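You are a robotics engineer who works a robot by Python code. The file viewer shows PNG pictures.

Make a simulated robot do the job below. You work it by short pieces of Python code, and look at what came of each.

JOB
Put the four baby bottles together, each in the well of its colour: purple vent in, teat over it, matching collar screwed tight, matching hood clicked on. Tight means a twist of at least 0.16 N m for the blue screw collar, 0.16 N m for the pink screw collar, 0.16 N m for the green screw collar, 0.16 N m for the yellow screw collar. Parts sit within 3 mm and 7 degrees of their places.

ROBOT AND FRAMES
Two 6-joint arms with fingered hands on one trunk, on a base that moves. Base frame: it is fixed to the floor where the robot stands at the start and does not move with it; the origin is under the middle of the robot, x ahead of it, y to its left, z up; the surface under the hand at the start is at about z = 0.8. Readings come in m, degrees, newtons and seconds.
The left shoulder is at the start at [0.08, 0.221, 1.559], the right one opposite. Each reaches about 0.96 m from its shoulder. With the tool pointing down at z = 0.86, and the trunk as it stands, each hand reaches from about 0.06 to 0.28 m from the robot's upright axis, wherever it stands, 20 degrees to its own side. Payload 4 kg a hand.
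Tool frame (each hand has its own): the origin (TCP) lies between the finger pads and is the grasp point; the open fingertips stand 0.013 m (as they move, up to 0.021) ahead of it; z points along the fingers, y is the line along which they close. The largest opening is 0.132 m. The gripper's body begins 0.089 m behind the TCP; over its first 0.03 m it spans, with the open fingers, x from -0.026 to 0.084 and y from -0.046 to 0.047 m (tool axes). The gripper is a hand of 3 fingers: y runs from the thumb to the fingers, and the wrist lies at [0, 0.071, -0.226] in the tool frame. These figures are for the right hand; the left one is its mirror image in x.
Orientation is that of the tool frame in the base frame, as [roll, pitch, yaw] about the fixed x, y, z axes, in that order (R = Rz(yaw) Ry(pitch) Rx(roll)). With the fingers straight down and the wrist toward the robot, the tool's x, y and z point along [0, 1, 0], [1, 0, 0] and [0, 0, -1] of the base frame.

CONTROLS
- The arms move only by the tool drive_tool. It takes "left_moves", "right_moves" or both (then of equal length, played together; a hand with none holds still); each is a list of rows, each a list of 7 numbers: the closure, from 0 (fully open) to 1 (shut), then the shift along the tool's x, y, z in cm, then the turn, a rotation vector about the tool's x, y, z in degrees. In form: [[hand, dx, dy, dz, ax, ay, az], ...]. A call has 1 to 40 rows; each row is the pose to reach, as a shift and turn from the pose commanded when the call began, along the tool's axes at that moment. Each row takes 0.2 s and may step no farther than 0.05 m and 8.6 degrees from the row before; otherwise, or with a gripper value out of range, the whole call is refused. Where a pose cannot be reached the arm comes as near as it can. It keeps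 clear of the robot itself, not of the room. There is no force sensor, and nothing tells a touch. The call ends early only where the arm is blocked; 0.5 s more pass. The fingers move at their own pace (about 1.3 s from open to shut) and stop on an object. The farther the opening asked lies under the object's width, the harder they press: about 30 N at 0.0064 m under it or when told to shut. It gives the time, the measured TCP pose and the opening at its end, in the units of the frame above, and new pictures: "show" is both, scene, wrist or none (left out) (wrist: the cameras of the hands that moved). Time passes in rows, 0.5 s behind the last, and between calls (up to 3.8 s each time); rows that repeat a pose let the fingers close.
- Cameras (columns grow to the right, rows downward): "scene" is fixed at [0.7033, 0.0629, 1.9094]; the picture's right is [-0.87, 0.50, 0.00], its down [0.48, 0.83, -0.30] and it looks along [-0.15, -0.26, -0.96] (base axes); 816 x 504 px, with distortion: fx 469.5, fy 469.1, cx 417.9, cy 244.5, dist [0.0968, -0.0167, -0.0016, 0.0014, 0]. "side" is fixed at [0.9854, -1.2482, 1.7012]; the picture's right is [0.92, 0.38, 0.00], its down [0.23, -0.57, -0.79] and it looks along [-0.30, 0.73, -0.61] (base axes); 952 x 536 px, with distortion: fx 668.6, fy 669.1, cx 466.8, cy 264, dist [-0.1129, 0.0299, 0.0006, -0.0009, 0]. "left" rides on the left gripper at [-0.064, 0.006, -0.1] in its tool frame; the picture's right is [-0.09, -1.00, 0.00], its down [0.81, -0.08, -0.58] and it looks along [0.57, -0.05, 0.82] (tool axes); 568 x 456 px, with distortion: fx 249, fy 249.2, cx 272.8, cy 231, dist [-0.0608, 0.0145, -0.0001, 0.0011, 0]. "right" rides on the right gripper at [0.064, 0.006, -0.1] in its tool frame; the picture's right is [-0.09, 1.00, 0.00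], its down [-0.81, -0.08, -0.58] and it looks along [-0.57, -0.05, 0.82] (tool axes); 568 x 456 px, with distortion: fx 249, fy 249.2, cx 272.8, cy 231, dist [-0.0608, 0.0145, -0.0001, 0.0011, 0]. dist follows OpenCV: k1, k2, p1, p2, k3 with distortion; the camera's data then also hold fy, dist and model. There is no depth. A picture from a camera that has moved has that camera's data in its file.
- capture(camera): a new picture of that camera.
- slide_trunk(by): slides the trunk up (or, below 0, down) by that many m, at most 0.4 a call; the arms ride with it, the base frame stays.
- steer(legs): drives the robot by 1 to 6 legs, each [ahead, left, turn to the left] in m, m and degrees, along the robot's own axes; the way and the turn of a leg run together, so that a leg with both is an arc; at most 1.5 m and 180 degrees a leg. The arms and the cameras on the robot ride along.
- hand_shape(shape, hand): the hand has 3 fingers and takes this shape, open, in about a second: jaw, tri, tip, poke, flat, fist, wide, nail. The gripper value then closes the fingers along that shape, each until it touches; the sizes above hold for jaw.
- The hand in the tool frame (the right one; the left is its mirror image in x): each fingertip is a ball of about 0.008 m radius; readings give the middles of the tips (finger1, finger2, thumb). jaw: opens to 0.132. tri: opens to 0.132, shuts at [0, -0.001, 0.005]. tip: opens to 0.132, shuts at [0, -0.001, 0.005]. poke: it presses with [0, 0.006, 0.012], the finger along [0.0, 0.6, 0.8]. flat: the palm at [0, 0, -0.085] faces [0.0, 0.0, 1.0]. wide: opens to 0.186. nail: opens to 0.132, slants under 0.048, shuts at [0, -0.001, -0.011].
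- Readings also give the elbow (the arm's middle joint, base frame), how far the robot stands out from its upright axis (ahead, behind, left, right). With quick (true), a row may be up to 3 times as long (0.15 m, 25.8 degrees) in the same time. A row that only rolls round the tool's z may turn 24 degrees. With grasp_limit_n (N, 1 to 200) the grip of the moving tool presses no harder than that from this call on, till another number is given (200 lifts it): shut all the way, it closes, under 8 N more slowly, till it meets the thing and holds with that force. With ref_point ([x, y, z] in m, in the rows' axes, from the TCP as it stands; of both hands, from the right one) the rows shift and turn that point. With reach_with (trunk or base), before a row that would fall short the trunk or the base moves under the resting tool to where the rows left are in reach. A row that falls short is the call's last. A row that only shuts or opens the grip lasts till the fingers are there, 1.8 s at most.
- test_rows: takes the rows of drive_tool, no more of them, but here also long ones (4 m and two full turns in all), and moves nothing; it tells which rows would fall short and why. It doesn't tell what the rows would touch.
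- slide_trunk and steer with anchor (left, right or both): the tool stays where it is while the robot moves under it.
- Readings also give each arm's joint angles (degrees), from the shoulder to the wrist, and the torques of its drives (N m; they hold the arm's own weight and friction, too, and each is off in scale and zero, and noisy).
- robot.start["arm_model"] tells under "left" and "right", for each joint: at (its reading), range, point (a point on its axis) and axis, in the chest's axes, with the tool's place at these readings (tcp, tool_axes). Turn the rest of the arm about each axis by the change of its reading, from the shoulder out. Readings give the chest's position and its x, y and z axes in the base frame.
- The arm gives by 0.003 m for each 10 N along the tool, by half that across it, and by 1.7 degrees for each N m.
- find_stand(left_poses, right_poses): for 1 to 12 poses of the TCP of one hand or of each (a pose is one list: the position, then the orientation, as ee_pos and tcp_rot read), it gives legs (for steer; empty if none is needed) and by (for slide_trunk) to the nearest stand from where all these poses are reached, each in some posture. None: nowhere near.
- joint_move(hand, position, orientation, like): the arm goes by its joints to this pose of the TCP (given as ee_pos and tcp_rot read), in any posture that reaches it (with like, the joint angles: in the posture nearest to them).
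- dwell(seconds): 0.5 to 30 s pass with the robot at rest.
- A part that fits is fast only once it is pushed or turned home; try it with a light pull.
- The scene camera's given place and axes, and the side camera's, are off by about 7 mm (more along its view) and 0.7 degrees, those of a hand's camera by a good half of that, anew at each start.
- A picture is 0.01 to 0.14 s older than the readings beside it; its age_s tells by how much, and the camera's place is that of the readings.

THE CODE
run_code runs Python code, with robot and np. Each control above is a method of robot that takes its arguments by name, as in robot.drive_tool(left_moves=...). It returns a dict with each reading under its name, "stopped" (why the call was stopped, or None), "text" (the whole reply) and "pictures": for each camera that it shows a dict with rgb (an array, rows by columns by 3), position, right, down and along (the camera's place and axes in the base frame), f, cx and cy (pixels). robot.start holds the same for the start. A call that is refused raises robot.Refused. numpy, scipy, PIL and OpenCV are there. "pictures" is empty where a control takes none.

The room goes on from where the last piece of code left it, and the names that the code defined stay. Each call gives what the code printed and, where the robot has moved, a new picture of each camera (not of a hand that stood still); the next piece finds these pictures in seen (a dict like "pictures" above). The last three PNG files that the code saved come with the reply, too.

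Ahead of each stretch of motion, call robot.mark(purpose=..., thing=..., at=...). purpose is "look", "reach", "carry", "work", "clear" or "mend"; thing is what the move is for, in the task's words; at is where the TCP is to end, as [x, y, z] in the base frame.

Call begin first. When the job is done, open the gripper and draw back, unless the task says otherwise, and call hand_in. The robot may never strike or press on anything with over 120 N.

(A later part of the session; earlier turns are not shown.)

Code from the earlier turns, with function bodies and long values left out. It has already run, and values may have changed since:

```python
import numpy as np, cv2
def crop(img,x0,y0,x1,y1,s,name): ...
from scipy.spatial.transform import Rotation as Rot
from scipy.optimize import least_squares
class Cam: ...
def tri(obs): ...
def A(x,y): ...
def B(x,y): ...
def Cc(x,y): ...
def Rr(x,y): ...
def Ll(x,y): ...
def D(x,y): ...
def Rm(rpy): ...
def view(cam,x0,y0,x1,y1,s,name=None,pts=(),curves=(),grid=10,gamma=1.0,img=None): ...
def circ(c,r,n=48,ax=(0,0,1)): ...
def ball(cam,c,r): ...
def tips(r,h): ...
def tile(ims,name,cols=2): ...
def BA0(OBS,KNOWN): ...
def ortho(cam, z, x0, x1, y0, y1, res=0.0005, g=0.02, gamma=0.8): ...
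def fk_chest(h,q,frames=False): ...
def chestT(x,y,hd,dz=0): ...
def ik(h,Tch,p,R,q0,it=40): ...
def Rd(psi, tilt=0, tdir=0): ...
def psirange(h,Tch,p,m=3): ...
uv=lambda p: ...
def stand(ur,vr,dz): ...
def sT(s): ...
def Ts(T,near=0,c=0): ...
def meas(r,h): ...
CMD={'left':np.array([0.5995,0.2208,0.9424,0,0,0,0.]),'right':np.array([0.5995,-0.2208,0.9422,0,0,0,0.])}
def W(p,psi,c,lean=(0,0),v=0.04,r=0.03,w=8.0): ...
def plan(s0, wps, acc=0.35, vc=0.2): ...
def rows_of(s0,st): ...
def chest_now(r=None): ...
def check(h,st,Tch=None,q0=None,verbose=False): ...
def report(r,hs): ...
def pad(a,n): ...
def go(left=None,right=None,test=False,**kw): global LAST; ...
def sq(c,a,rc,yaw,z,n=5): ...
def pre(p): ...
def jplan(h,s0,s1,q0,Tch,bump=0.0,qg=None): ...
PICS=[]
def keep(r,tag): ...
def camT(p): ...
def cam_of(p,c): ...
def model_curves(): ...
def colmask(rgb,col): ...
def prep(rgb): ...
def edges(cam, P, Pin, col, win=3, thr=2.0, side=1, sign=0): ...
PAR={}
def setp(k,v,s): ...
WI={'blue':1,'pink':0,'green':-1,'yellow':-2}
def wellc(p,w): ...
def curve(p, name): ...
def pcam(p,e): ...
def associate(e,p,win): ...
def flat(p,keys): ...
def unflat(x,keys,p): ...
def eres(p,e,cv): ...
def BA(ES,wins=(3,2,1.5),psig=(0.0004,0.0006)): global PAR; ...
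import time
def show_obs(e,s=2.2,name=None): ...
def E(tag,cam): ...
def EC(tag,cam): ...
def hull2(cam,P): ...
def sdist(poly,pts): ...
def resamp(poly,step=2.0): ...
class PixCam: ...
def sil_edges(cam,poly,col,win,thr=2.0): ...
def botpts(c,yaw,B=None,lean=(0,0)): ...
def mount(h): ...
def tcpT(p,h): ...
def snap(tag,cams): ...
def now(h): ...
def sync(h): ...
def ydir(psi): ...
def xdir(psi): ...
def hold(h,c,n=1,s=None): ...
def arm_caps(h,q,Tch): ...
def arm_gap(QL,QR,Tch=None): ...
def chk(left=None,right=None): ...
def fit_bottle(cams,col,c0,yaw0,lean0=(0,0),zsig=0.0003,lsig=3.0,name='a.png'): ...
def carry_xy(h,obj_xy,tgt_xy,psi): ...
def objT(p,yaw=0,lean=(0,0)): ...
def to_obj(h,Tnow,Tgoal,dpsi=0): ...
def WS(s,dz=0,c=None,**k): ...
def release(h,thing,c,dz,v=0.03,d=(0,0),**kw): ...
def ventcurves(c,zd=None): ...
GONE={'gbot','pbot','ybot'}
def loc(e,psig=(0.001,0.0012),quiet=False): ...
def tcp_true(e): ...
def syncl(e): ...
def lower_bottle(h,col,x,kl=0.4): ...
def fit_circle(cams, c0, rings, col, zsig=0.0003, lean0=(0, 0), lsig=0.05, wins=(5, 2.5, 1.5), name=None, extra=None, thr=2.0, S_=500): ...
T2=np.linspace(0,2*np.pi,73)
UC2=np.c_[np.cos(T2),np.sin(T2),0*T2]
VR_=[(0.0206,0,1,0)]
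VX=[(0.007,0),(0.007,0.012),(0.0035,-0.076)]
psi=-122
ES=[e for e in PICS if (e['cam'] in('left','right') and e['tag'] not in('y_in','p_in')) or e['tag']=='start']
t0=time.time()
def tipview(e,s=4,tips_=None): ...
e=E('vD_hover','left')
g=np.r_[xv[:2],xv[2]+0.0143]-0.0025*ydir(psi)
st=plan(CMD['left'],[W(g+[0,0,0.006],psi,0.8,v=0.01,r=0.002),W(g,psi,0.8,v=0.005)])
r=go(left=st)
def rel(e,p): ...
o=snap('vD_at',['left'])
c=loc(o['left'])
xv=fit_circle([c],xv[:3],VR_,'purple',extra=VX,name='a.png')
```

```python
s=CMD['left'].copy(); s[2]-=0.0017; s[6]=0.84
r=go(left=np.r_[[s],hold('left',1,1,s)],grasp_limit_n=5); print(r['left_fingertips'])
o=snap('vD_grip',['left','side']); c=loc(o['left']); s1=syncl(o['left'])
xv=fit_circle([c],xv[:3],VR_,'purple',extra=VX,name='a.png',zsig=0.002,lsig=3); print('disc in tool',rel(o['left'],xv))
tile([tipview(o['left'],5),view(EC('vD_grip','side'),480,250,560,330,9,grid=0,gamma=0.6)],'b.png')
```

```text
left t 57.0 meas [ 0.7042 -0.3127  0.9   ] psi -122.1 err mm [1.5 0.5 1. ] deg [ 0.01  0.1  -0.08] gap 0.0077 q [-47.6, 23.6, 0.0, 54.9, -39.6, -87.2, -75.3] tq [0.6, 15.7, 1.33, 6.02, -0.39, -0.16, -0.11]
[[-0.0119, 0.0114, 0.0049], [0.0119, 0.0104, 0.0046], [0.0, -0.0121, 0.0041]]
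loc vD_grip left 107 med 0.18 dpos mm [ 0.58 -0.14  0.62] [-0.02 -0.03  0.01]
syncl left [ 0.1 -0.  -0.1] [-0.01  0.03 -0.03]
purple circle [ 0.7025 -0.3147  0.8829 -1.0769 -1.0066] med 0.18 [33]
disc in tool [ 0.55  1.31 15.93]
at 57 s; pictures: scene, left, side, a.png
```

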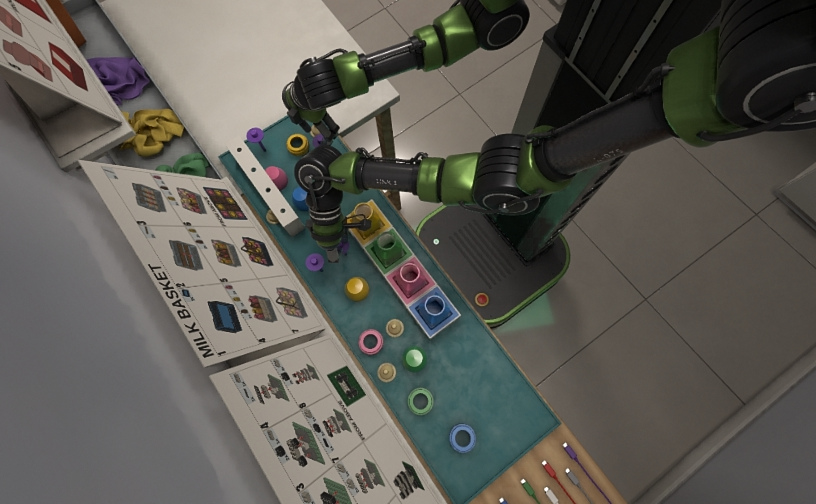

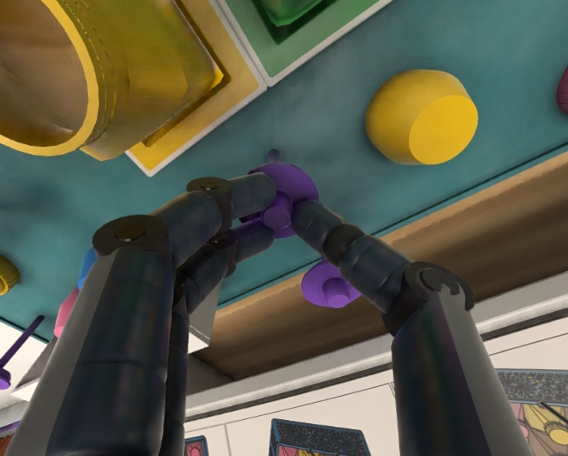

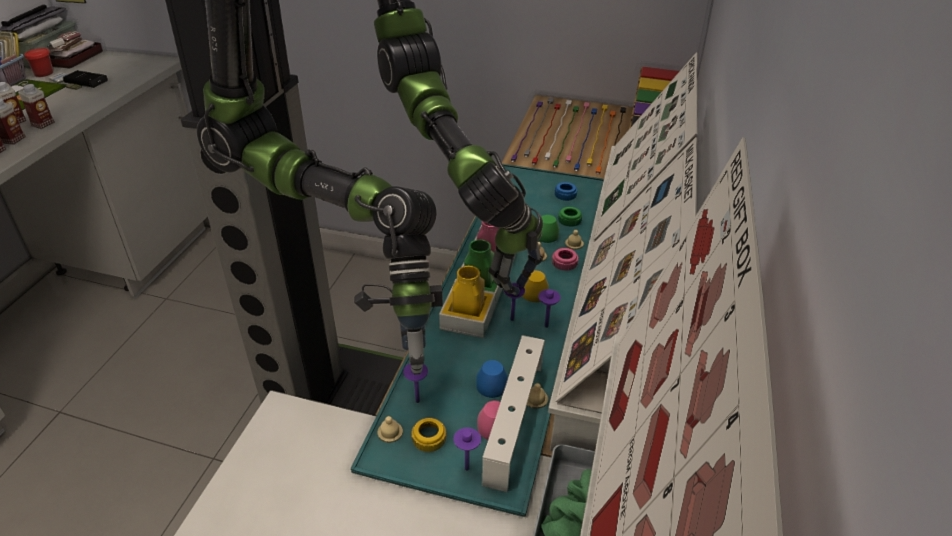

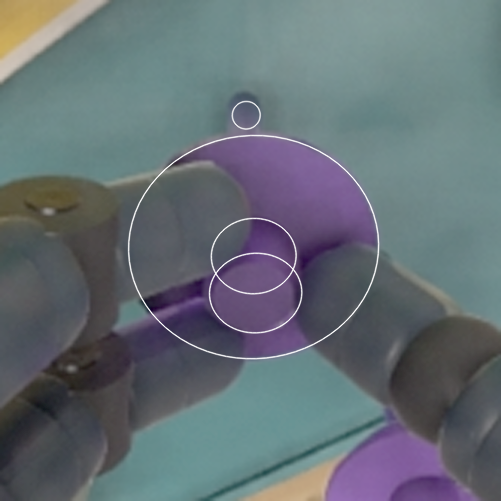

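```python
MR=[(0.0184,0,-1,-1)]
MOUTH={}
for col in WI:
    cams=[EC('vD_hover','scene'),EC('vD_hover','side')] if col!='yellow' else [EC('b_in','scene'),EC('b_in','side'),EC('vD_hover','left')]
    MOUTH[col]=fit_circle(cams,np.r_[wellc(PAR,col)[:2],0.9245],MR,col,zsig=0.002,wins=(2,1.5))[:3]; print('   off',(MOUTH[col]-wellc(PAR,col))[:2]*1e3)
GONE.add('ventD_disc')
s0=CMD['left'].copy(); psi=-125
t=MOUTH['blue'][:2]-0.002*ydir(psi)[:2]
st=plan(s0,[WS(s0,0.02,v=0.012,r=0.005),W(s0[:3]+[0,0.01,0.125],psi,1,v=0.035,r=0.04),W(np.r_[t,1.036],psi,1,v=0.035,r=0.015),W(np.r_[t,1.022],psi,1,v=0.012)])
chk(left=st)
robot.mark(purpose='carry',thing='purple vent',at=[t[0],t[1],0.941])
r=go(left=st); print(r['left_fingertips'])
o=snap('vD_over',['left','side','scene']); c=loc(o['left']); s1=syncl(o['left'])
xv=fit_circle([c],s1[:3]+0.002*ydir(psi)-[0,0,0.0145],VR_,'purple',extra=VX,zsig=0.002,lsig=3); print('disc in tool',rel(o['left'],xv)); i1=fit_circle.ims
xm=fit_circle([c],MOUTH['blue'],MR,'blue',wins=(3,1.5))
m=EC('vD_over','side').proj(xv[:3])[0]
tile(i1+fit_circle.ims+[view(EC('vD_over','side'),m[0]-35,m[1]-20,m[0]+35,m[1]+50,7,grid=0,gamma=0.6,curves=[circ(xv[:3],0.0206),np.array([xv[:3],xv[:3]-[0,0,0.076]])])],'a.png',3)
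```

```text
blue circle [ 0.5905 -0.0824  0.9245  0.     -0.    ] med 0.03 [6, 0]
   off [-0.0658  0.6877]
pink circle [ 0.6007 -0.1695  0.9252  0.0016 -0.0009] med 0.27 [73, 21]
   off [0.4938 1.1055]
green circle [ 0.6093 -0.2589  0.9256 -0.0004 -0.0021] med 0.15 [18, 39]
   off [-0.5601 -0.8062]
yellow circle [ 0.6202 -0.3448  0.9248  0.0043  0.0053] med 0.24 [37, 47, 38]
   off [0.7013 0.779 ]
left rows 14 ikerr 0.0000 min margin 11.8 at 6 min j4 56 max dq 8 end [ -27.  -13.    0.  119.  -39.  -94. -111.]
arm gap 0.032 at 1
left t 60.5 meas [ 0.5906 -0.0807  1.0204] psi -124.9 err mm [-1.1  0.  -1.6] deg [ 0.1  -0.39  0.15] gap 0.006 q [-27.3, -13.2, 0.0, 120.0, -38.4, -94.3, -111.0] tq [-0.08, 4.71, 0.92, 6.19, -0.5, 0.2, -0.12]
[[-0.013, 0.0109, 0.0053], [0.011, 0.0091, 0.0052], [-0.0001, -0.0109, 0.0049]]
loc vD_over left 481 med 0.16 dpos mm [ 0.41 -1.4   1.58] [ 0.02  0.04 -0.05]
syncl left [-0.7 -0.7 -0.9] [ 0.08 -0.39  0.14]
purple circle [ 0.5894 -0.0833  1.0058 -1.7197 -1.3871] med 0.11 [30]
disc in tool [-0.33  2.32 15.28]
blue circle [ 0.5905 -0.0824  0.9244 -0.0006  0.0003] med 0.09 [47]
at 60 s; pictures: scene, left, side, a.png
```

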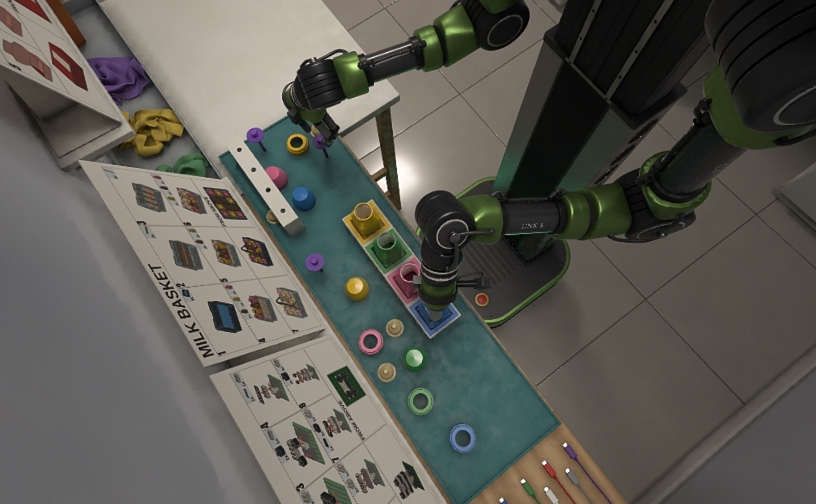

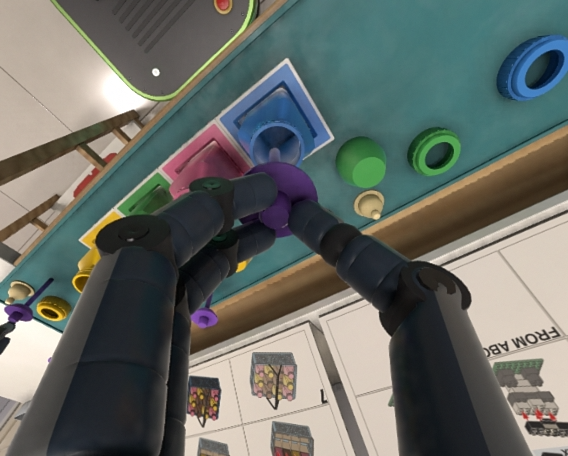

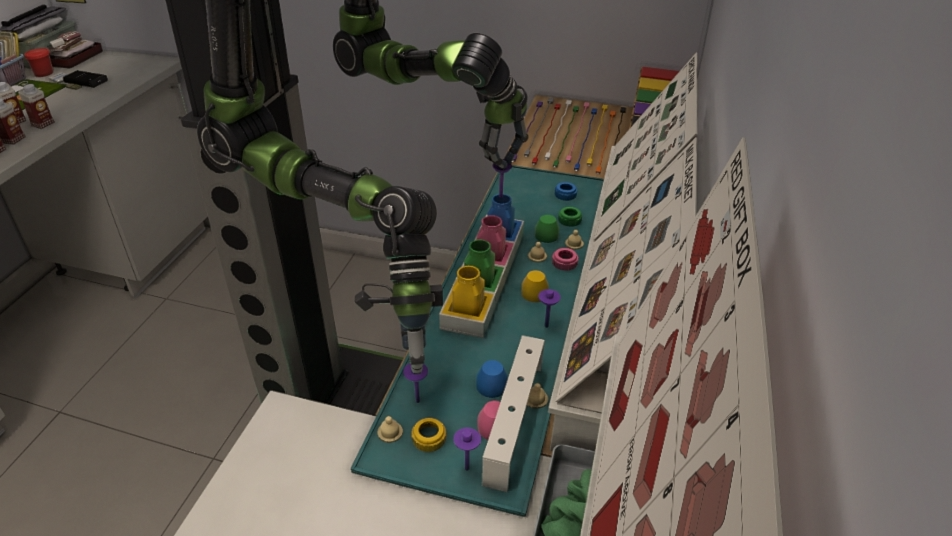

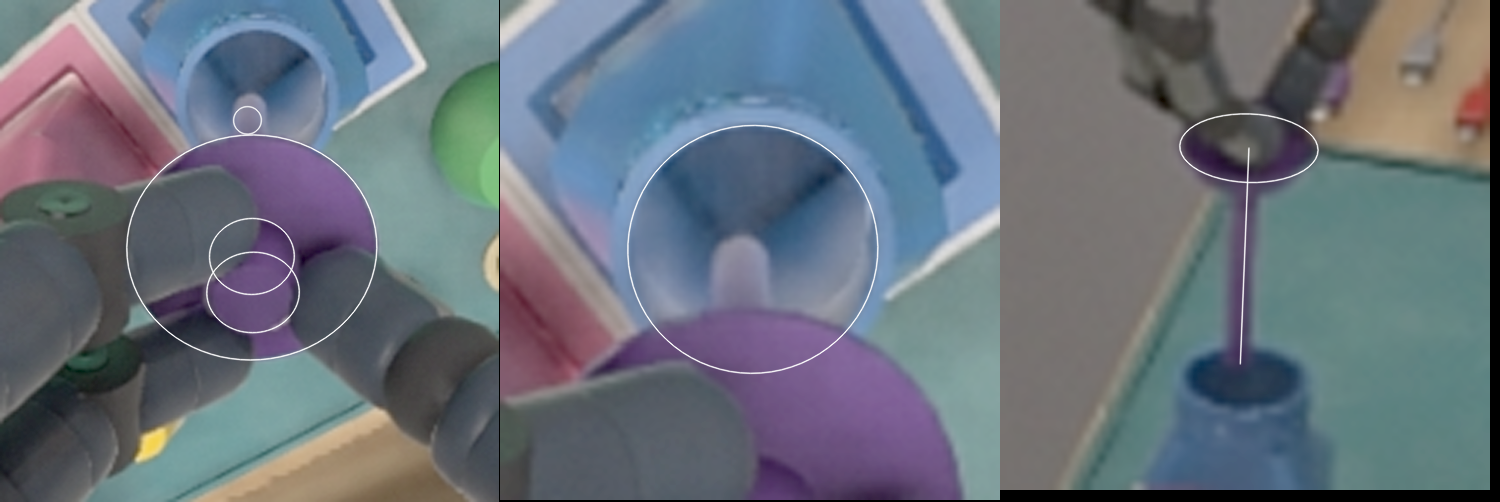

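```python
def vent_in_hand(e,dz=0.0145):
    T=tcp_true(e); c0=T[:3,:3]@[0,0.002,dz]+T[:3,3]
    xv=fit_circle([pcam(PAR,e)],c0,VR_,'purple',extra=VX,zsig=0.0005,lsig=0.05,wins=(4,2,1.5)); print('disc in tool',rel(e,xv)); return xv
xv=vent_in_hand(o['left']); MOUTH['blue']=xm[:3]
def shift_to(h,p_now,p_goal): 
    s=CMD[h].copy(); s[:3]+=np.array(p_goal[:3])-np.array(p_now[:3]); s[4:6]=0; return s
sg=shift_to('left',xv,MOUTH['blue']+[0,0,0.014])
st=plan(CMD['left'],[WS(sg,0.05,v=0.015,r=0.005),WS(sg,0,v=0.02)])
r=go(left=st)
o=snap('vD_near',['left','side']); c=loc(o['left']); s1=syncl(o['left'])
xv=vent_in_hand(o['left']); i1=fit_circle.ims; print('disc-mouth',(xv[:3]-MOUTH['blue'])*1e3)
def sideview(tag,p,curves=(),w=35,s=7,cam='side',gamma=0.6):
    c=EC(tag,cam); m=c.proj(p[:3])[0]; return view(c,m[0]-w,m[1]-w,m[0]+w,m[1]+w,s,grid=0,gamma=gamma,curves=curves)
m=c.proj(xv[:3])[0]
tile([view(c,m[0]-60,m[1]-70,m[0]+60,m[1]+50,5,grid=0,gamma=0.6,curves=[circ(MOUTH['blue'],0.0207),circ(xv[:3],0.0206)]),sideview('vD_near',xv,w=25,s=12)],'a.png',2)
```

```text
purple circle [ 0.5888 -0.0831  1.0069 -0.0033 -0.0049] med 0.27 [28]
disc in tool [-0.85  2.51 14.19]
left t 62.0 meas [ 0.5928 -0.0795  0.9515] psi -125.0 err mm [ 0.1  1.2 -1.1] deg [-0.08  0.06  0.08] gap 0.006 q [-27.1, -13.8, 0.0, 108.7, -38.9, -85.0, -103.8] tq [0.63, 5.63, 1.31, 6.63, -0.52, 0.22, -0.02]
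loc vD_near left 435 med 0.15 dpos mm [ 0.07 -0.27 -0.57] [ 0.01  0.01 -0.  ]
syncl left [ 0.8  1.3 -1.1] [0.02 0.11 0.05]
purple circle [ 0.5914 -0.0811  0.9372 -0.0008 -0.0061] med 0.27 [33]
disc in tool [-0.72  2.53 14.31]
disc-mouth [ 0.8814  1.285  12.7708]
at 62 s; pictures: scene, left, side, a.png
```

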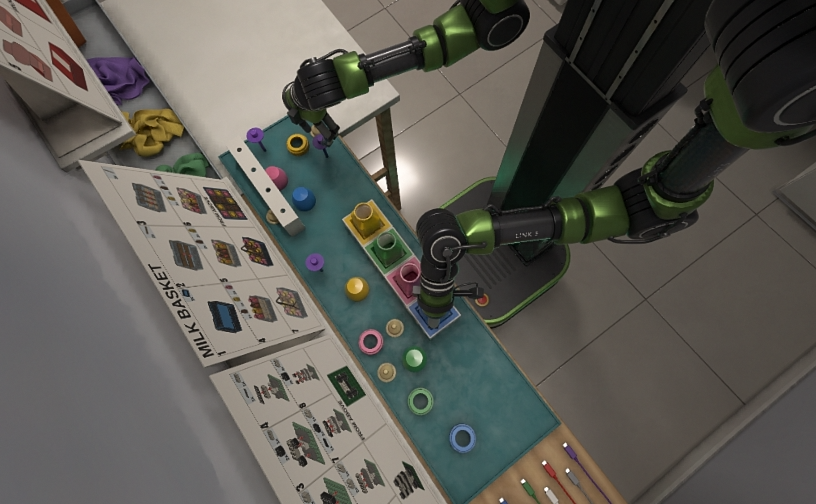

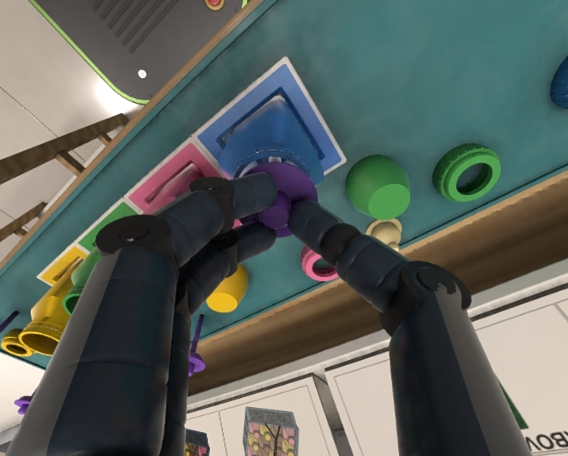

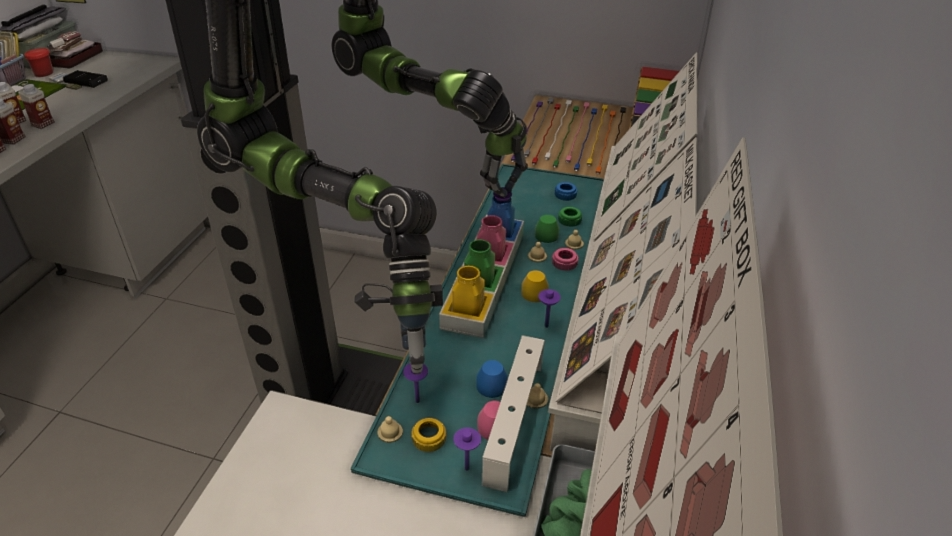

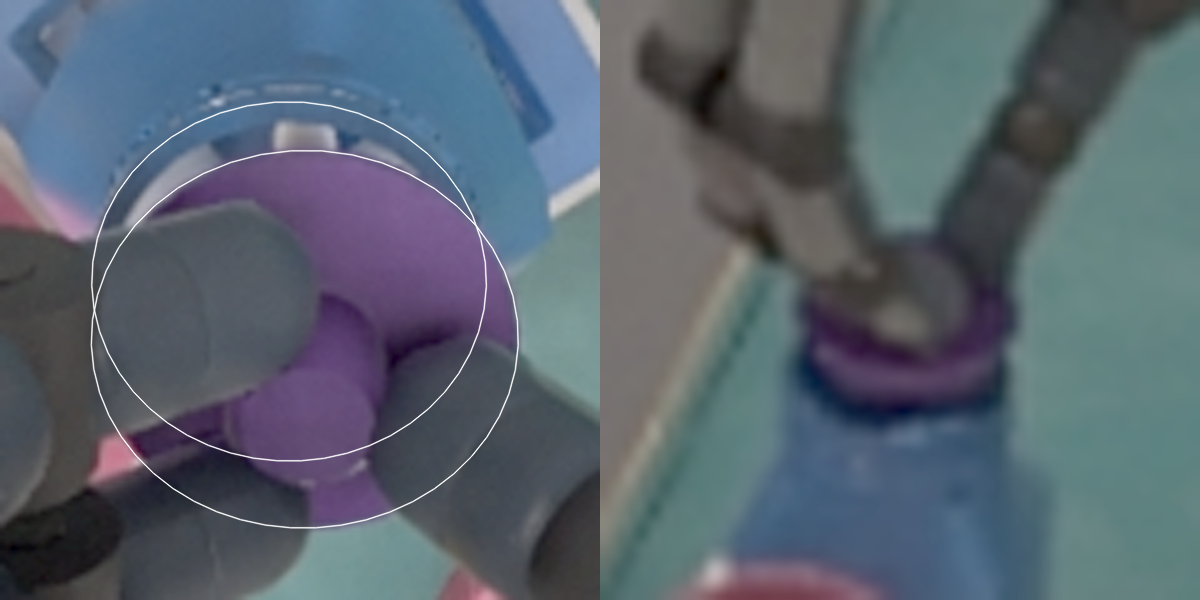

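```python
sg=shift_to('left',xv,MOUTH['blue']+[0,0,0.0012])
st=plan(CMD['left'],[WS(sg,0.009,v=0.003,r=0.001),WS(sg,0,v=0.004)])
r=go(left=st)
o=snap('vD_in',['left','side']); c=loc(o['left']); s1=syncl(o['left'])
xv=vent_in_hand(o['left']); print('disc-mouth',(xv[:3]-MOUTH['blue'])*1e3)
m=c.proj(xv[:3])[0]
tile([view(c,m[0]-60,m[1]-70,m[0]+60,m[1]+50,5,grid=0,gamma=0.6,curves=[circ(xv[:3],0.0206)]),sideview('vD_in',xv,w=25,s=12)],'a.png',2)
```

```text
left t 63.4 meas [ 0.5927 -0.0803  0.9408] psi -125.1 err mm [0.1 0.4 0.8] deg [-0.19  0.    0.  ] gap 0.006 q [-27.3, -13.8, 0.0, 107.0, -39.1, -83.7, -102.5] tq [0.36, 5.82, 0.94, 5.64, -0.43, 0.22, -0.05]
loc vD_in left 367 med 0.13 dpos mm [-0.77 -1.09 -0.11] [-0.03 -0.05 -0.01]
syncl left [-0.   0.2  1.2] [-0.07  0.07 -0.  ]
purple circle [ 0.5909 -0.0822  0.9265 -0.0004 -0.0005] med 0.15 [29]
disc in tool [-0.35  2.31 14.65]
disc-mouth [0.437  0.1909 2.068 ]
at 63 s; pictures: scene, left, side, a.png
```

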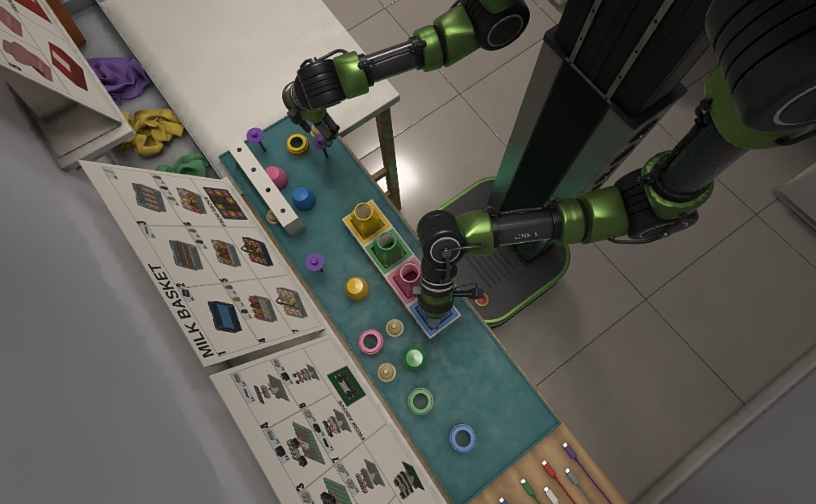

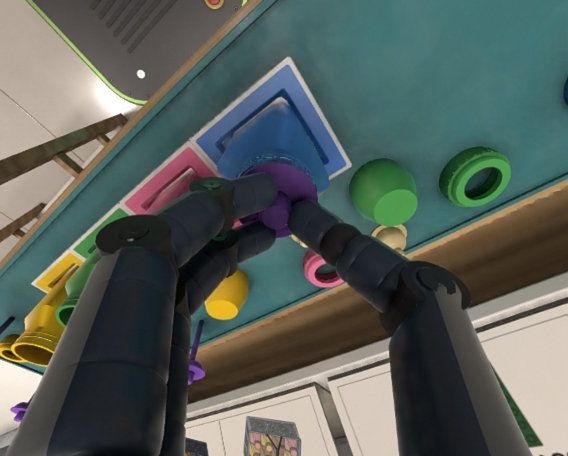

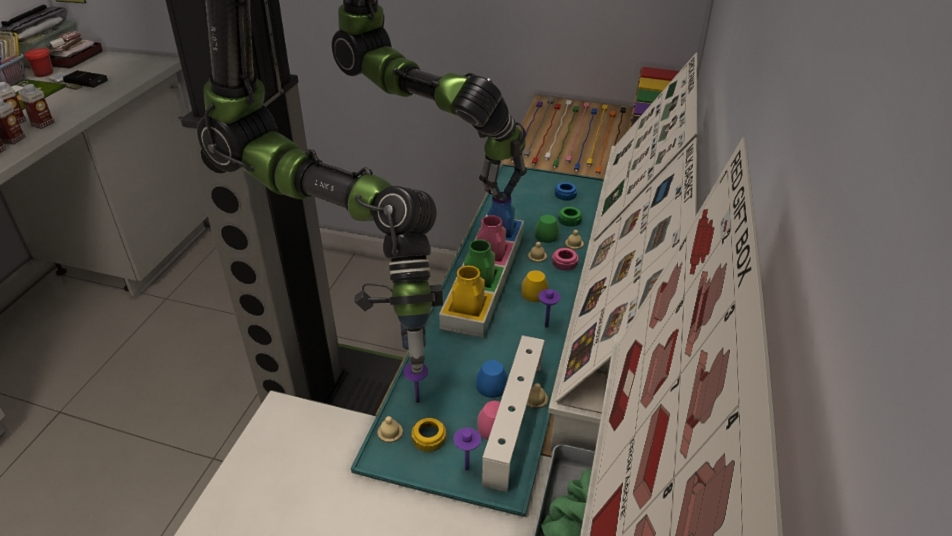

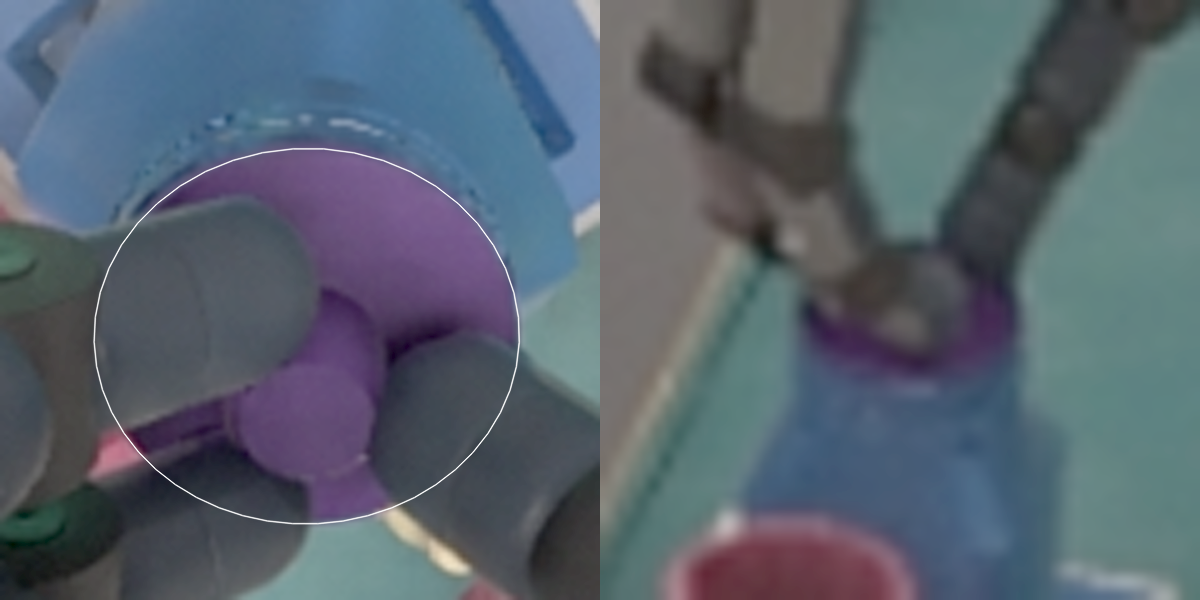

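```python
def check_seated(h,tag,col):
    o=snap(tag,[h]); c=loc(o[h]); syncl(o[h])
    x=fit_circle([c],MOUTH[col]+[0,0,0.002],VR_,'purple',extra=VX[:2],zsig=0.002,lsig=3,name='b.png'); print('seated disc-mouth',(x[:3]-MOUTH[col])*1e3); return x
def hover_vent(h,k,psi,mid):
    g=np.r_[PAR[k],0.899]-0.0025*ydir(psi)
    st=plan(CMD[h],mid+[W(g+[0,0,0.05],psi,0.78,r=0.025),W(g+[0,0,0.02],psi,0.78,v=0.012)])
    chk(**{h:st}); robot.mark(purpose='reach',thing='purple vent',at=g.tolist())
    r=go(**{h:st}); o=snap(k[:5]+'_hover',[h]); c=loc(o[h]); syncl(o[h])
    xv=fit_circle([c],np.r_[PAR[k],0.8848],VR_,'purple',extra=VX,name='a.png'); print(PAR[k],'disc in tool',rel(o[h],xv)); return xv
release('left','purple vent',0.78,0.026,v=0.02)
DISC={}; DISC['blue']=check_seated('left','vD_done','blue')
psi=-114
xv=hover_vent('left','ventC_disc',psi,[W(CMD['left'][:3]+[0.04,-0.04,0.004],-120,0.78)])
```

```text
left t 65.5 meas [ 0.592  -0.0799  0.9671] psi -125.1 err mm [-0.5  0.6 -0.1] deg [-0.12 -0.07  0.  ] gap 0.0287 q [-27.5, -14.0, 0.0, 111.5, -38.9, -87.2, -105.1] tq [0.58, 5.08, 1.56, 6.05, -0.37, 0.06, -0.08]
loc vD_done left 422 med 0.16 dpos mm [-0.71 -0.36 -0.37] [-0.01  0.01  0.02]
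syncl left [-0.8 -1.  -0.6] [ 0.   -0.01 -0.12]
purple circle [ 0.5909 -0.0818  0.9252 -0.1711 -0.092 ] med 0.09 [61]
seated disc-mouth [0.4132 0.5934 0.7851]
left rows 12 ikerr 0.0000 min margin 19.0 at 4 min j4 34 max dq 11 end [-42.  38.   0.  34. -39. -83. -69.]
arm gap 0.083 at 10
left t 68.4 meas [ 0.7714 -0.3052  0.9198] psi -114.1 err mm [1.5 0.3 0.8] deg [-0.1   0.13  0.05] gap 0.0287 q [-42.3, 36.5, 0.0, 36.9, -39.2, -84.9, -70.1] tq [-0.14, 19.97, 0.98, 5.97, -0.39, -0.23, -0.06]
loc ventC_hover left 142 med 0.11 dpos mm [ 1.07 -0.41  0.48] [ 0.   -0.    0.04]
syncl left [ 1.3 -0.7  0.6] [-0.07  0.22  0.01]
purple circle [ 0.7688 -0.3078  0.885  -0.0011 -0.0046] med 0.18 [60]
[ 0.7689 -0.3078] disc in tool [-1.45  2.55 34.6 ]
at 68 s; pictures: scene, left, side, b.png, a.png
```

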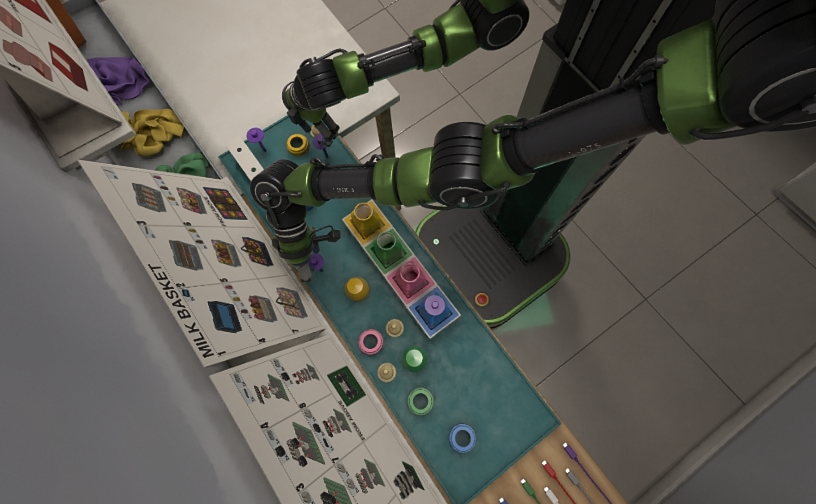

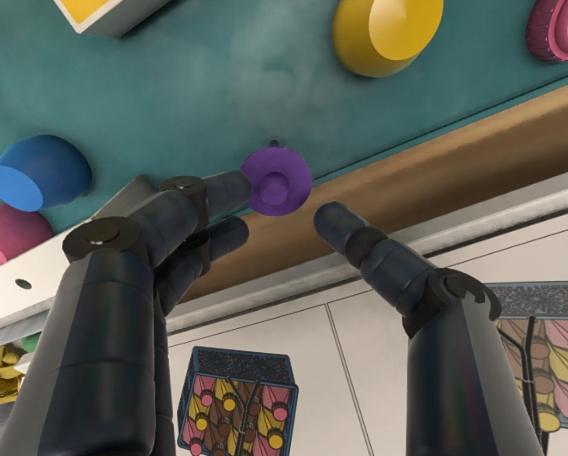

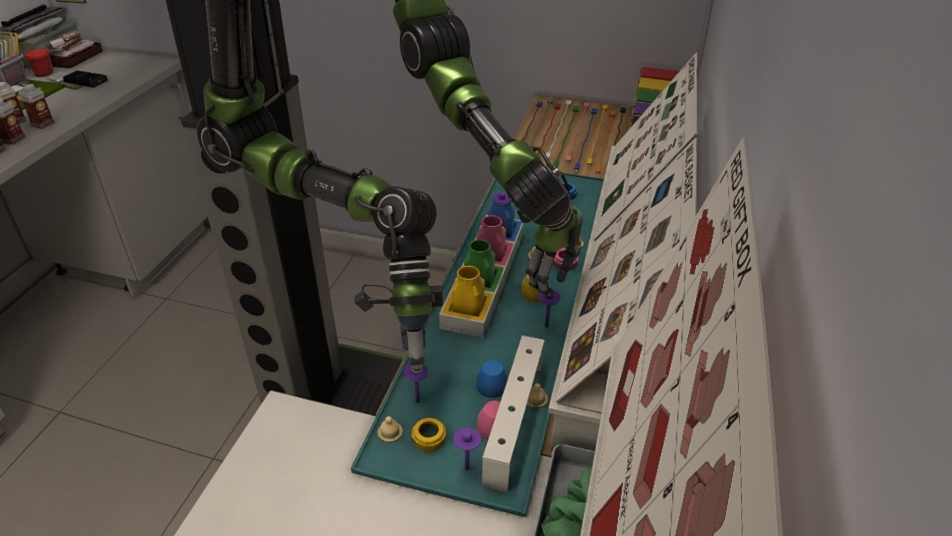

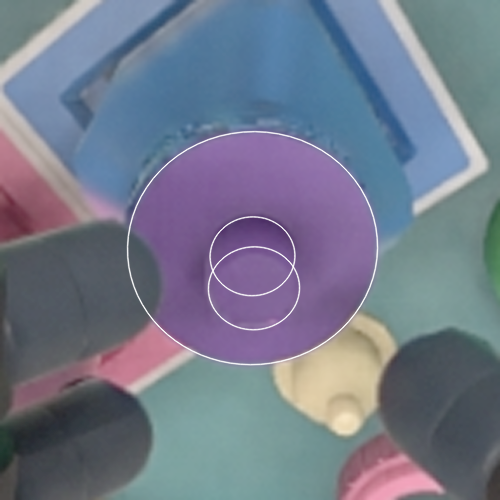

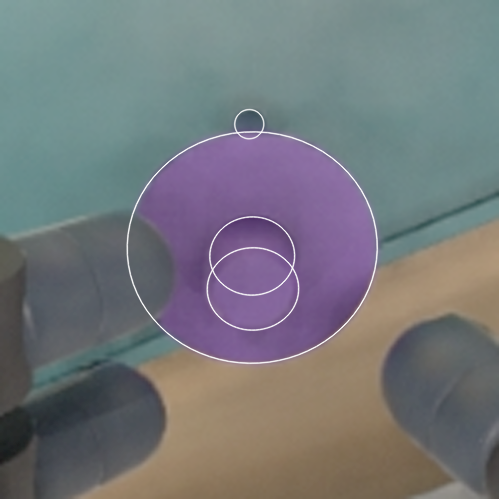

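```python
def grip_vent(h,k,xv,psi):
    g=np.r_[xv[:2],xv[2]+0.0141]-0.0024*ydir(psi)
    st=plan(CMD[h],[W(g+[0,0,0.007],psi,0.82,v=0.01,r=0.002),W(g,psi,0.82,v=0.005)]); check(h,st)
    r=go(**{h:st})
    o=snap(k[:5]+'_at',[h]); c=loc(o[h]); syncl(o[h])
    xv=fit_circle([c],xv[:3],VR_,'purple',extra=VX,name='a.png'); d=rel(o[h],xv); print('disc in tool',d)
    err=(d-[0,2.4,14.3])*1e-3
    if np.abs(err).max()>0.003: print('too far off'); return None
    s=CMD[h].copy(); s[6]=0.86
    if np.abs(err).max()>0.0009:
        s[:3]+=sT(s)[:3,:3]@err; st=np.r_[[s],hold(h,1,1,s)]
    else: st=hold(h,1)
    r=go(**{h:st},grasp_limit_n=5); print(r[h+'_fingertips'])
    o=snap(k[:5]+'_grip',[h]); GONE.add(k); loc(o[h]); syncl(o[h]); xv=vent_in_hand(o[h]); tile(fit_circle.ims,'a.png',1); return xv
xv=grip_vent('left','ventC_disc',xv,psi)
```

```text
left rows 3 ikerr 0.0000 min margin 17.5 at 2 min j4 19 max dq 5 end [-42.  43.   0.  19. -40. -77. -64.]
left t 69.7 meas [ 0.7703 -0.3049  0.8993] psi -114.1 err mm [0.5 0.7 0.2] deg [-0.1   0.04  0.09] gap 0.0228 q [-42.1, 39.7, 0.0, 27.3, -39.7, -79.8, -66.1] tq [0.6, 20.36, 0.89, 5.23, -0.42, -0.11, -0.12]
loc ventC_at left 40 med 0.11 dpos mm [-0.34 -0.68  0.87] [0.01 0.02 0.  ]
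syncl left [0.  2.6 0.8] [-0.09  0.08  0.06]
purple circle [ 0.7684 -0.3064  0.8854 -0.0038 -0.0117] med 0.23 [45]
disc in tool [ 0.15  3.64 14.48]
left t 71.4 meas [ 0.7698 -0.3047  0.8995] psi -114.1 err mm [ 0.4 -0.5 -0.2] deg [-0.01  0.05 -0.01] gap 0.0073 q [-42.3, 40.2, 0.0, 26.3, -39.8, -79.6, -65.7] tq [-0.76, 20.0, 1.4, 4.18, -0.29, -0.15, 0.03]
[[-0.0114, 0.0122, 0.0053], [0.0118, 0.0111, 0.0053], [0.0002, -0.011, 0.0036]]
loc ventC_grip left 73 med 0.09 dpos mm [-0.19 -0.22  0.97] [ 0.    0.01 -0.02]
syncl left [ 0.6 -1.2 -0.4] [ 0.03  0.05 -0.08]
purple circle [ 0.7685 -0.3077  0.8851 -0.0021 -0.0069] med 0.24 [32]
disc in tool [-0.45  2.69 14.14]
at 71 s; pictures: scene, left, side, a.png
```

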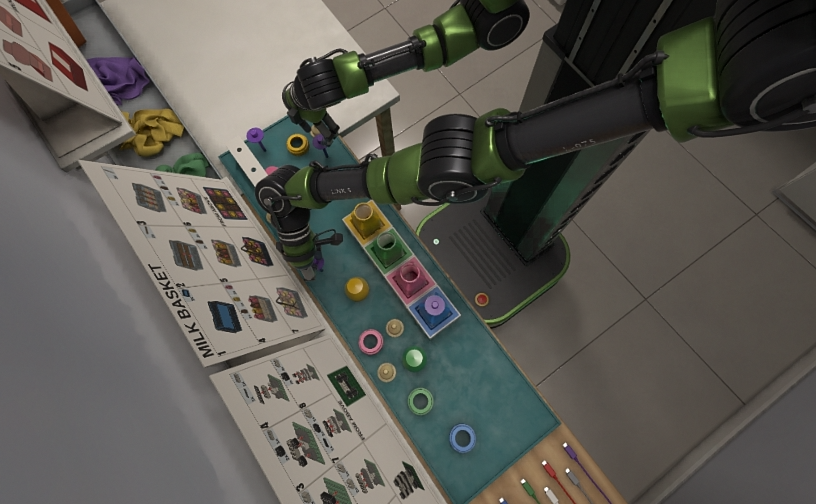

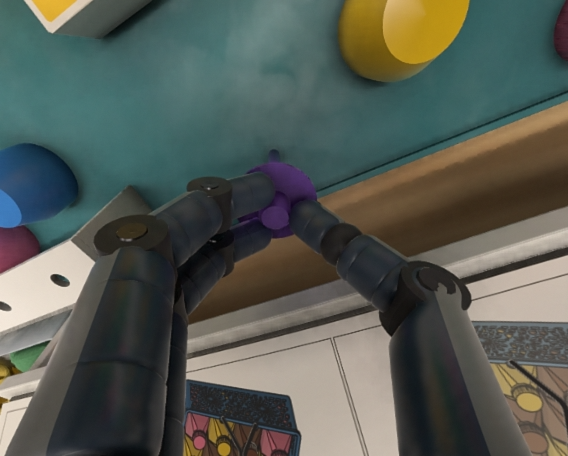

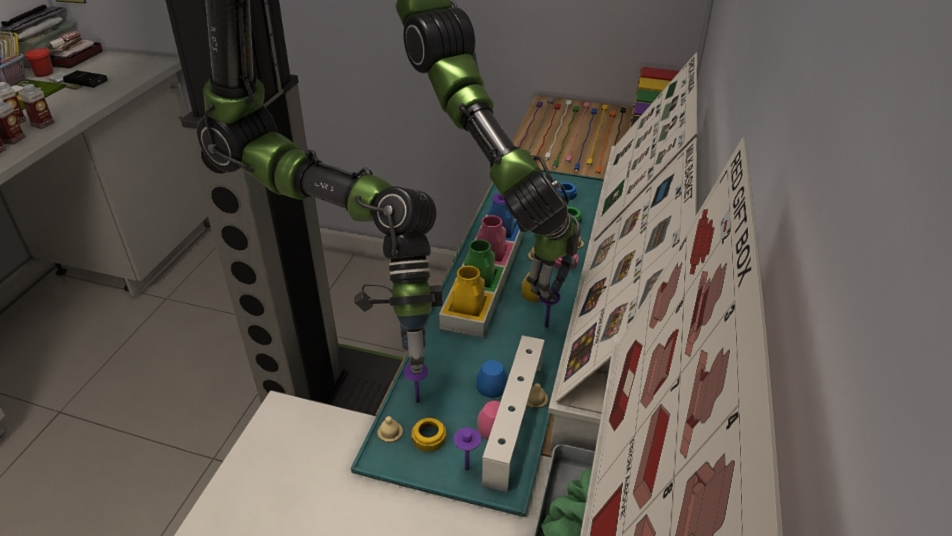

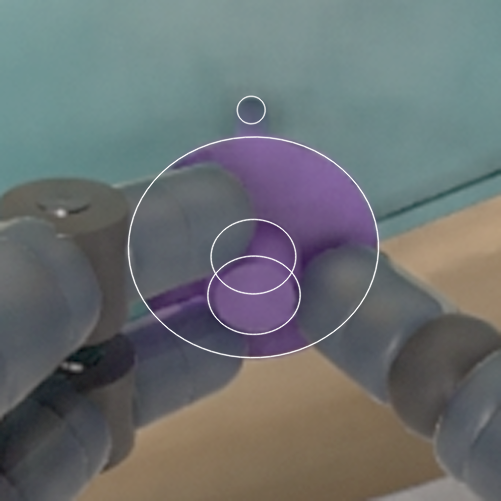

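```python
def carry_vent(h,xv,col,psi,mid=[]):
    s0=CMD[h].copy(); t=carry_xy(h,xv,MOUTH[col],psi); dz=s0[2]-xv[2]
    d=np.r_[t-s0[:2],0]; d/=np.linalg.norm(d)
    st=plan(s0,[WS(s0,0.02,v=0.012,r=0.005),W(s0[:3]+0.015*d+[0,0,0.128],0.7*s0[3]+0.3*psi,1,v=0.035,r=0.04)]+mid+[W(np.r_[t,1.04],psi,1,v=0.035,r=0.012),W(np.r_[t,1.005],psi,1,v=0.014,r=0),W(np.r_[t,0.9245+0.024+dz],psi,1,v=0.018)])
    chk(**{h:st}); robot.mark(purpose='carry',thing='purple vent',at=[t[0],t[1],0.941])
    r=go(**{h:st}); tag='v%s_near'%col
    o=snap(tag,[h,'side']); c=loc(o[h]); syncl(o[h]); xv=vent_in_hand(o[h]); i1=fit_circle.ims
    xm=fit_circle([c],np.r_[MOUTH[col][:2],0.9244],MR,col,wins=(3,1.5),zsig=0.0001); print('mouth moved',(xm[:3]-MOUTH[col])*1e3,'disc-mouth',(xv[:3]-xm[:3])*1e3)
    tile(i1+fit_circle.ims+[sideview(tag,xv,w=25,s=10)],'a.png',3); return xv,xm
def seat_vent(h,xv,col):
    sg=shift_to(h,xv,MOUTH[col]+[0,0,0.0006])
    st=plan(CMD[h],[WS(sg,0.011,v=0.006,r=0.002),WS(sg,0,v=0.004)])
    r=go(**{h:st}); tag='v%s_in'%col
    o=snap(tag,[h,'side']); c=loc(o[h]); syncl(o[h]); xv=vent_in_hand(o[h]); print('disc-mouth',(xv[:3]-MOUTH[col])*1e3)
    m=c.proj(xv[:3])[0]
    tile([view(c,m[0]-60,m[1]-70,m[0]+60,m[1]+50,5,grid=0,gamma=0.6,curves=[circ(xv[:3],0.0206)]),sideview(tag,xv,w=25,s=12)],'a.png',2); return xv
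xv,xm=carry_vent('left',xv,'pink',-136)
```

```text
left rows 17 ikerr 0.0000 min margin 14.0 at 7 min j4 28 max dq 11 end [ -40.   -8.    0.  105.  -39.  -88. -104.]
arm gap 0.083 at 2
left t 75.5 meas [ 0.6016 -0.1654  0.9632] psi -135.8 err mm [-1.3  2.5  0.5] deg [ 0.2  -0.35  0.36] gap 0.0075 q [-39.7, -8.5, 0.0, 105.9, -38.6, -88.0, -104.0] tq [0.25, 6.73, 1.41, 6.48, -0.53, 0.24, -0.03]
loc vpink_near left 304 med 0.17 dpos mm [-0.12 -0.5  -0.6 ] [ 0.02 -0.01  0.04]
syncl left [-0.8  1.9 -0.6] [ 0.15 -0.31  0.28]
purple circle [ 0.5998 -0.1683  0.9479 -0.0044 -0.0053] med 0.33 [27]
disc in tool [-0.13  3.12 14.21]
pink circle [ 0.6007 -0.1698  0.9244 -0.     -0.0001] med 0.12 [12]
mouth moved [-0.0291 -0.3379 -0.7515] disc-mouth [-0.9225  1.546  23.5027]
at 75 s; pictures: scene, left, side, a.png
```

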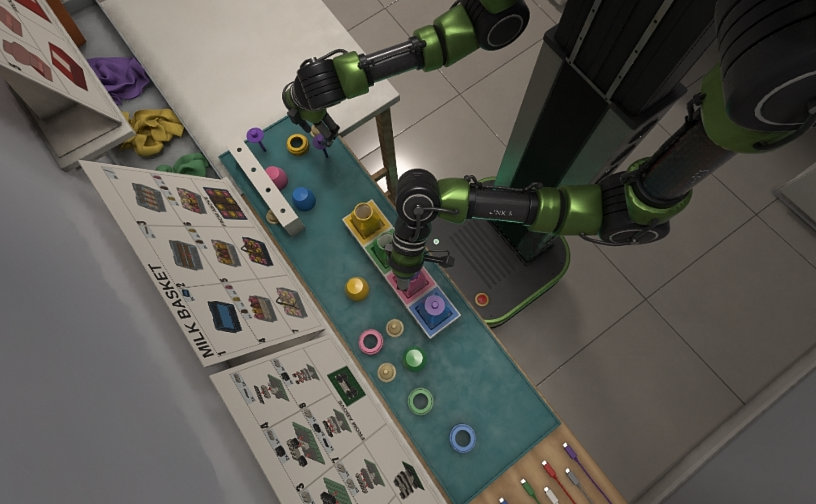

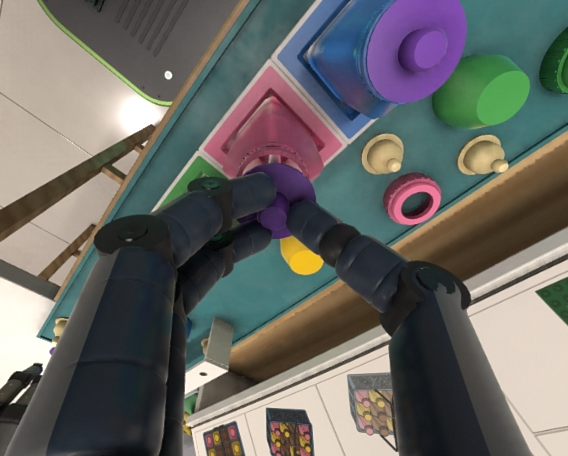

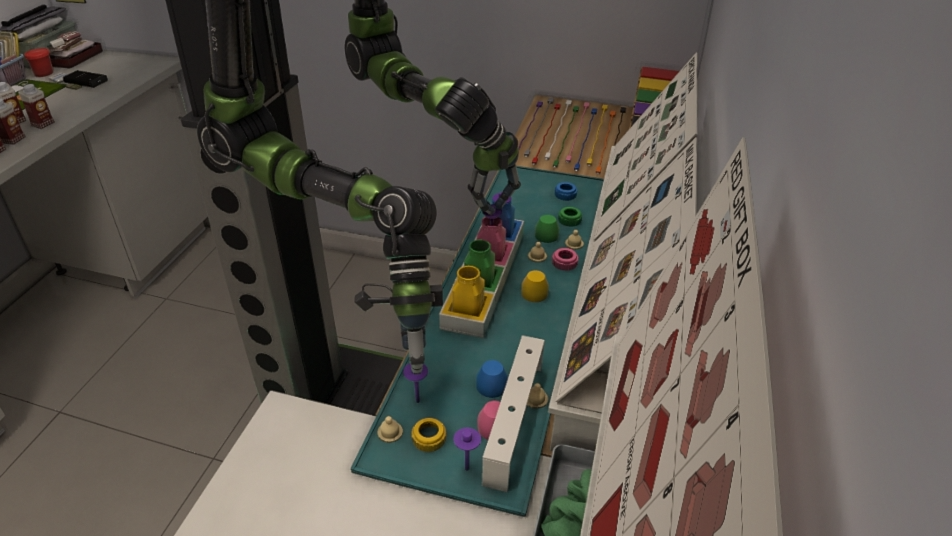

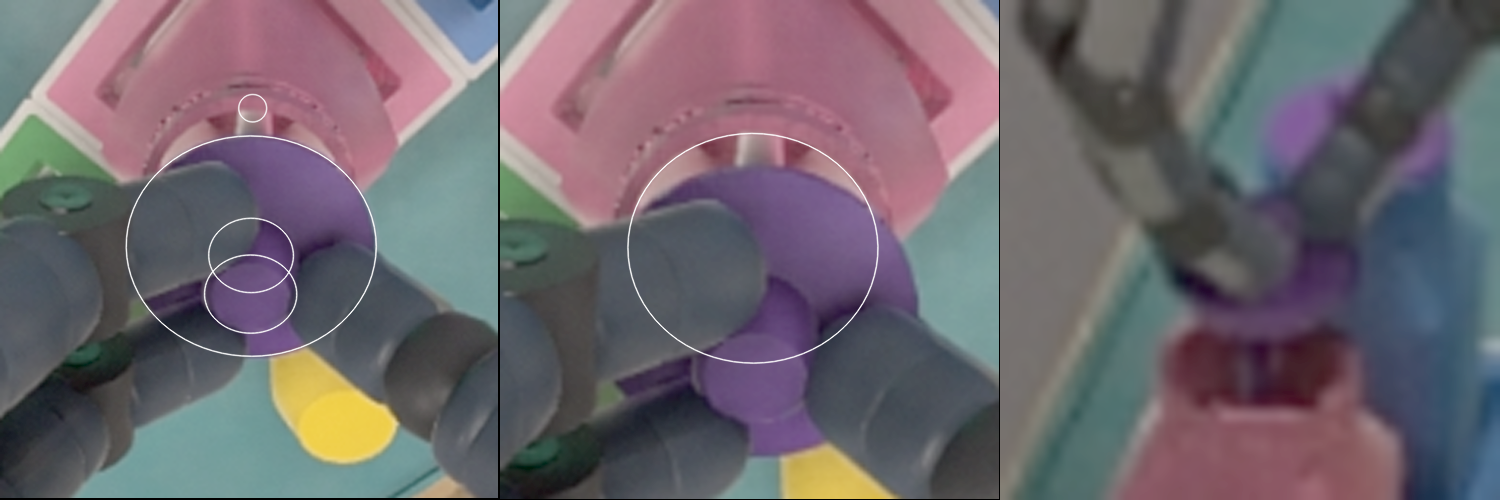

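```python
MOUTH['pink']=xm[:3]
xv=seat_vent('left',xv,'pink')
```

```text
left t 76.9 meas [ 0.6041 -0.1681  0.9409] psi -136.0 err mm [ 1.  -0.5  1.7] deg [-0.15 -0.15 -0.42] gap 0.0075 q [-40.4, -8.3, 0.0, 101.9, -39.4, -85.1, -100.8] tq [-0.14, 6.26, 1.23, 6.01, -0.3, 0.08, -0.05]
loc vpink_in left 295 med 0.15 dpos mm [-0.16  0.25 -0.13] [-0.   -0.04  0.11]
syncl left [-0.2 -1.   0.4] [-0.03 -0.08 -0.45]
purple circle [ 0.6008 -0.1709  0.9255 -0.003  -0.0051] med 0.24 [25]
disc in tool [ 0.1   3.09 14.13]
disc-mouth [ 0.1236 -1.0983  1.0612]
at 77 s; pictures: scene, left, side, a.png
```

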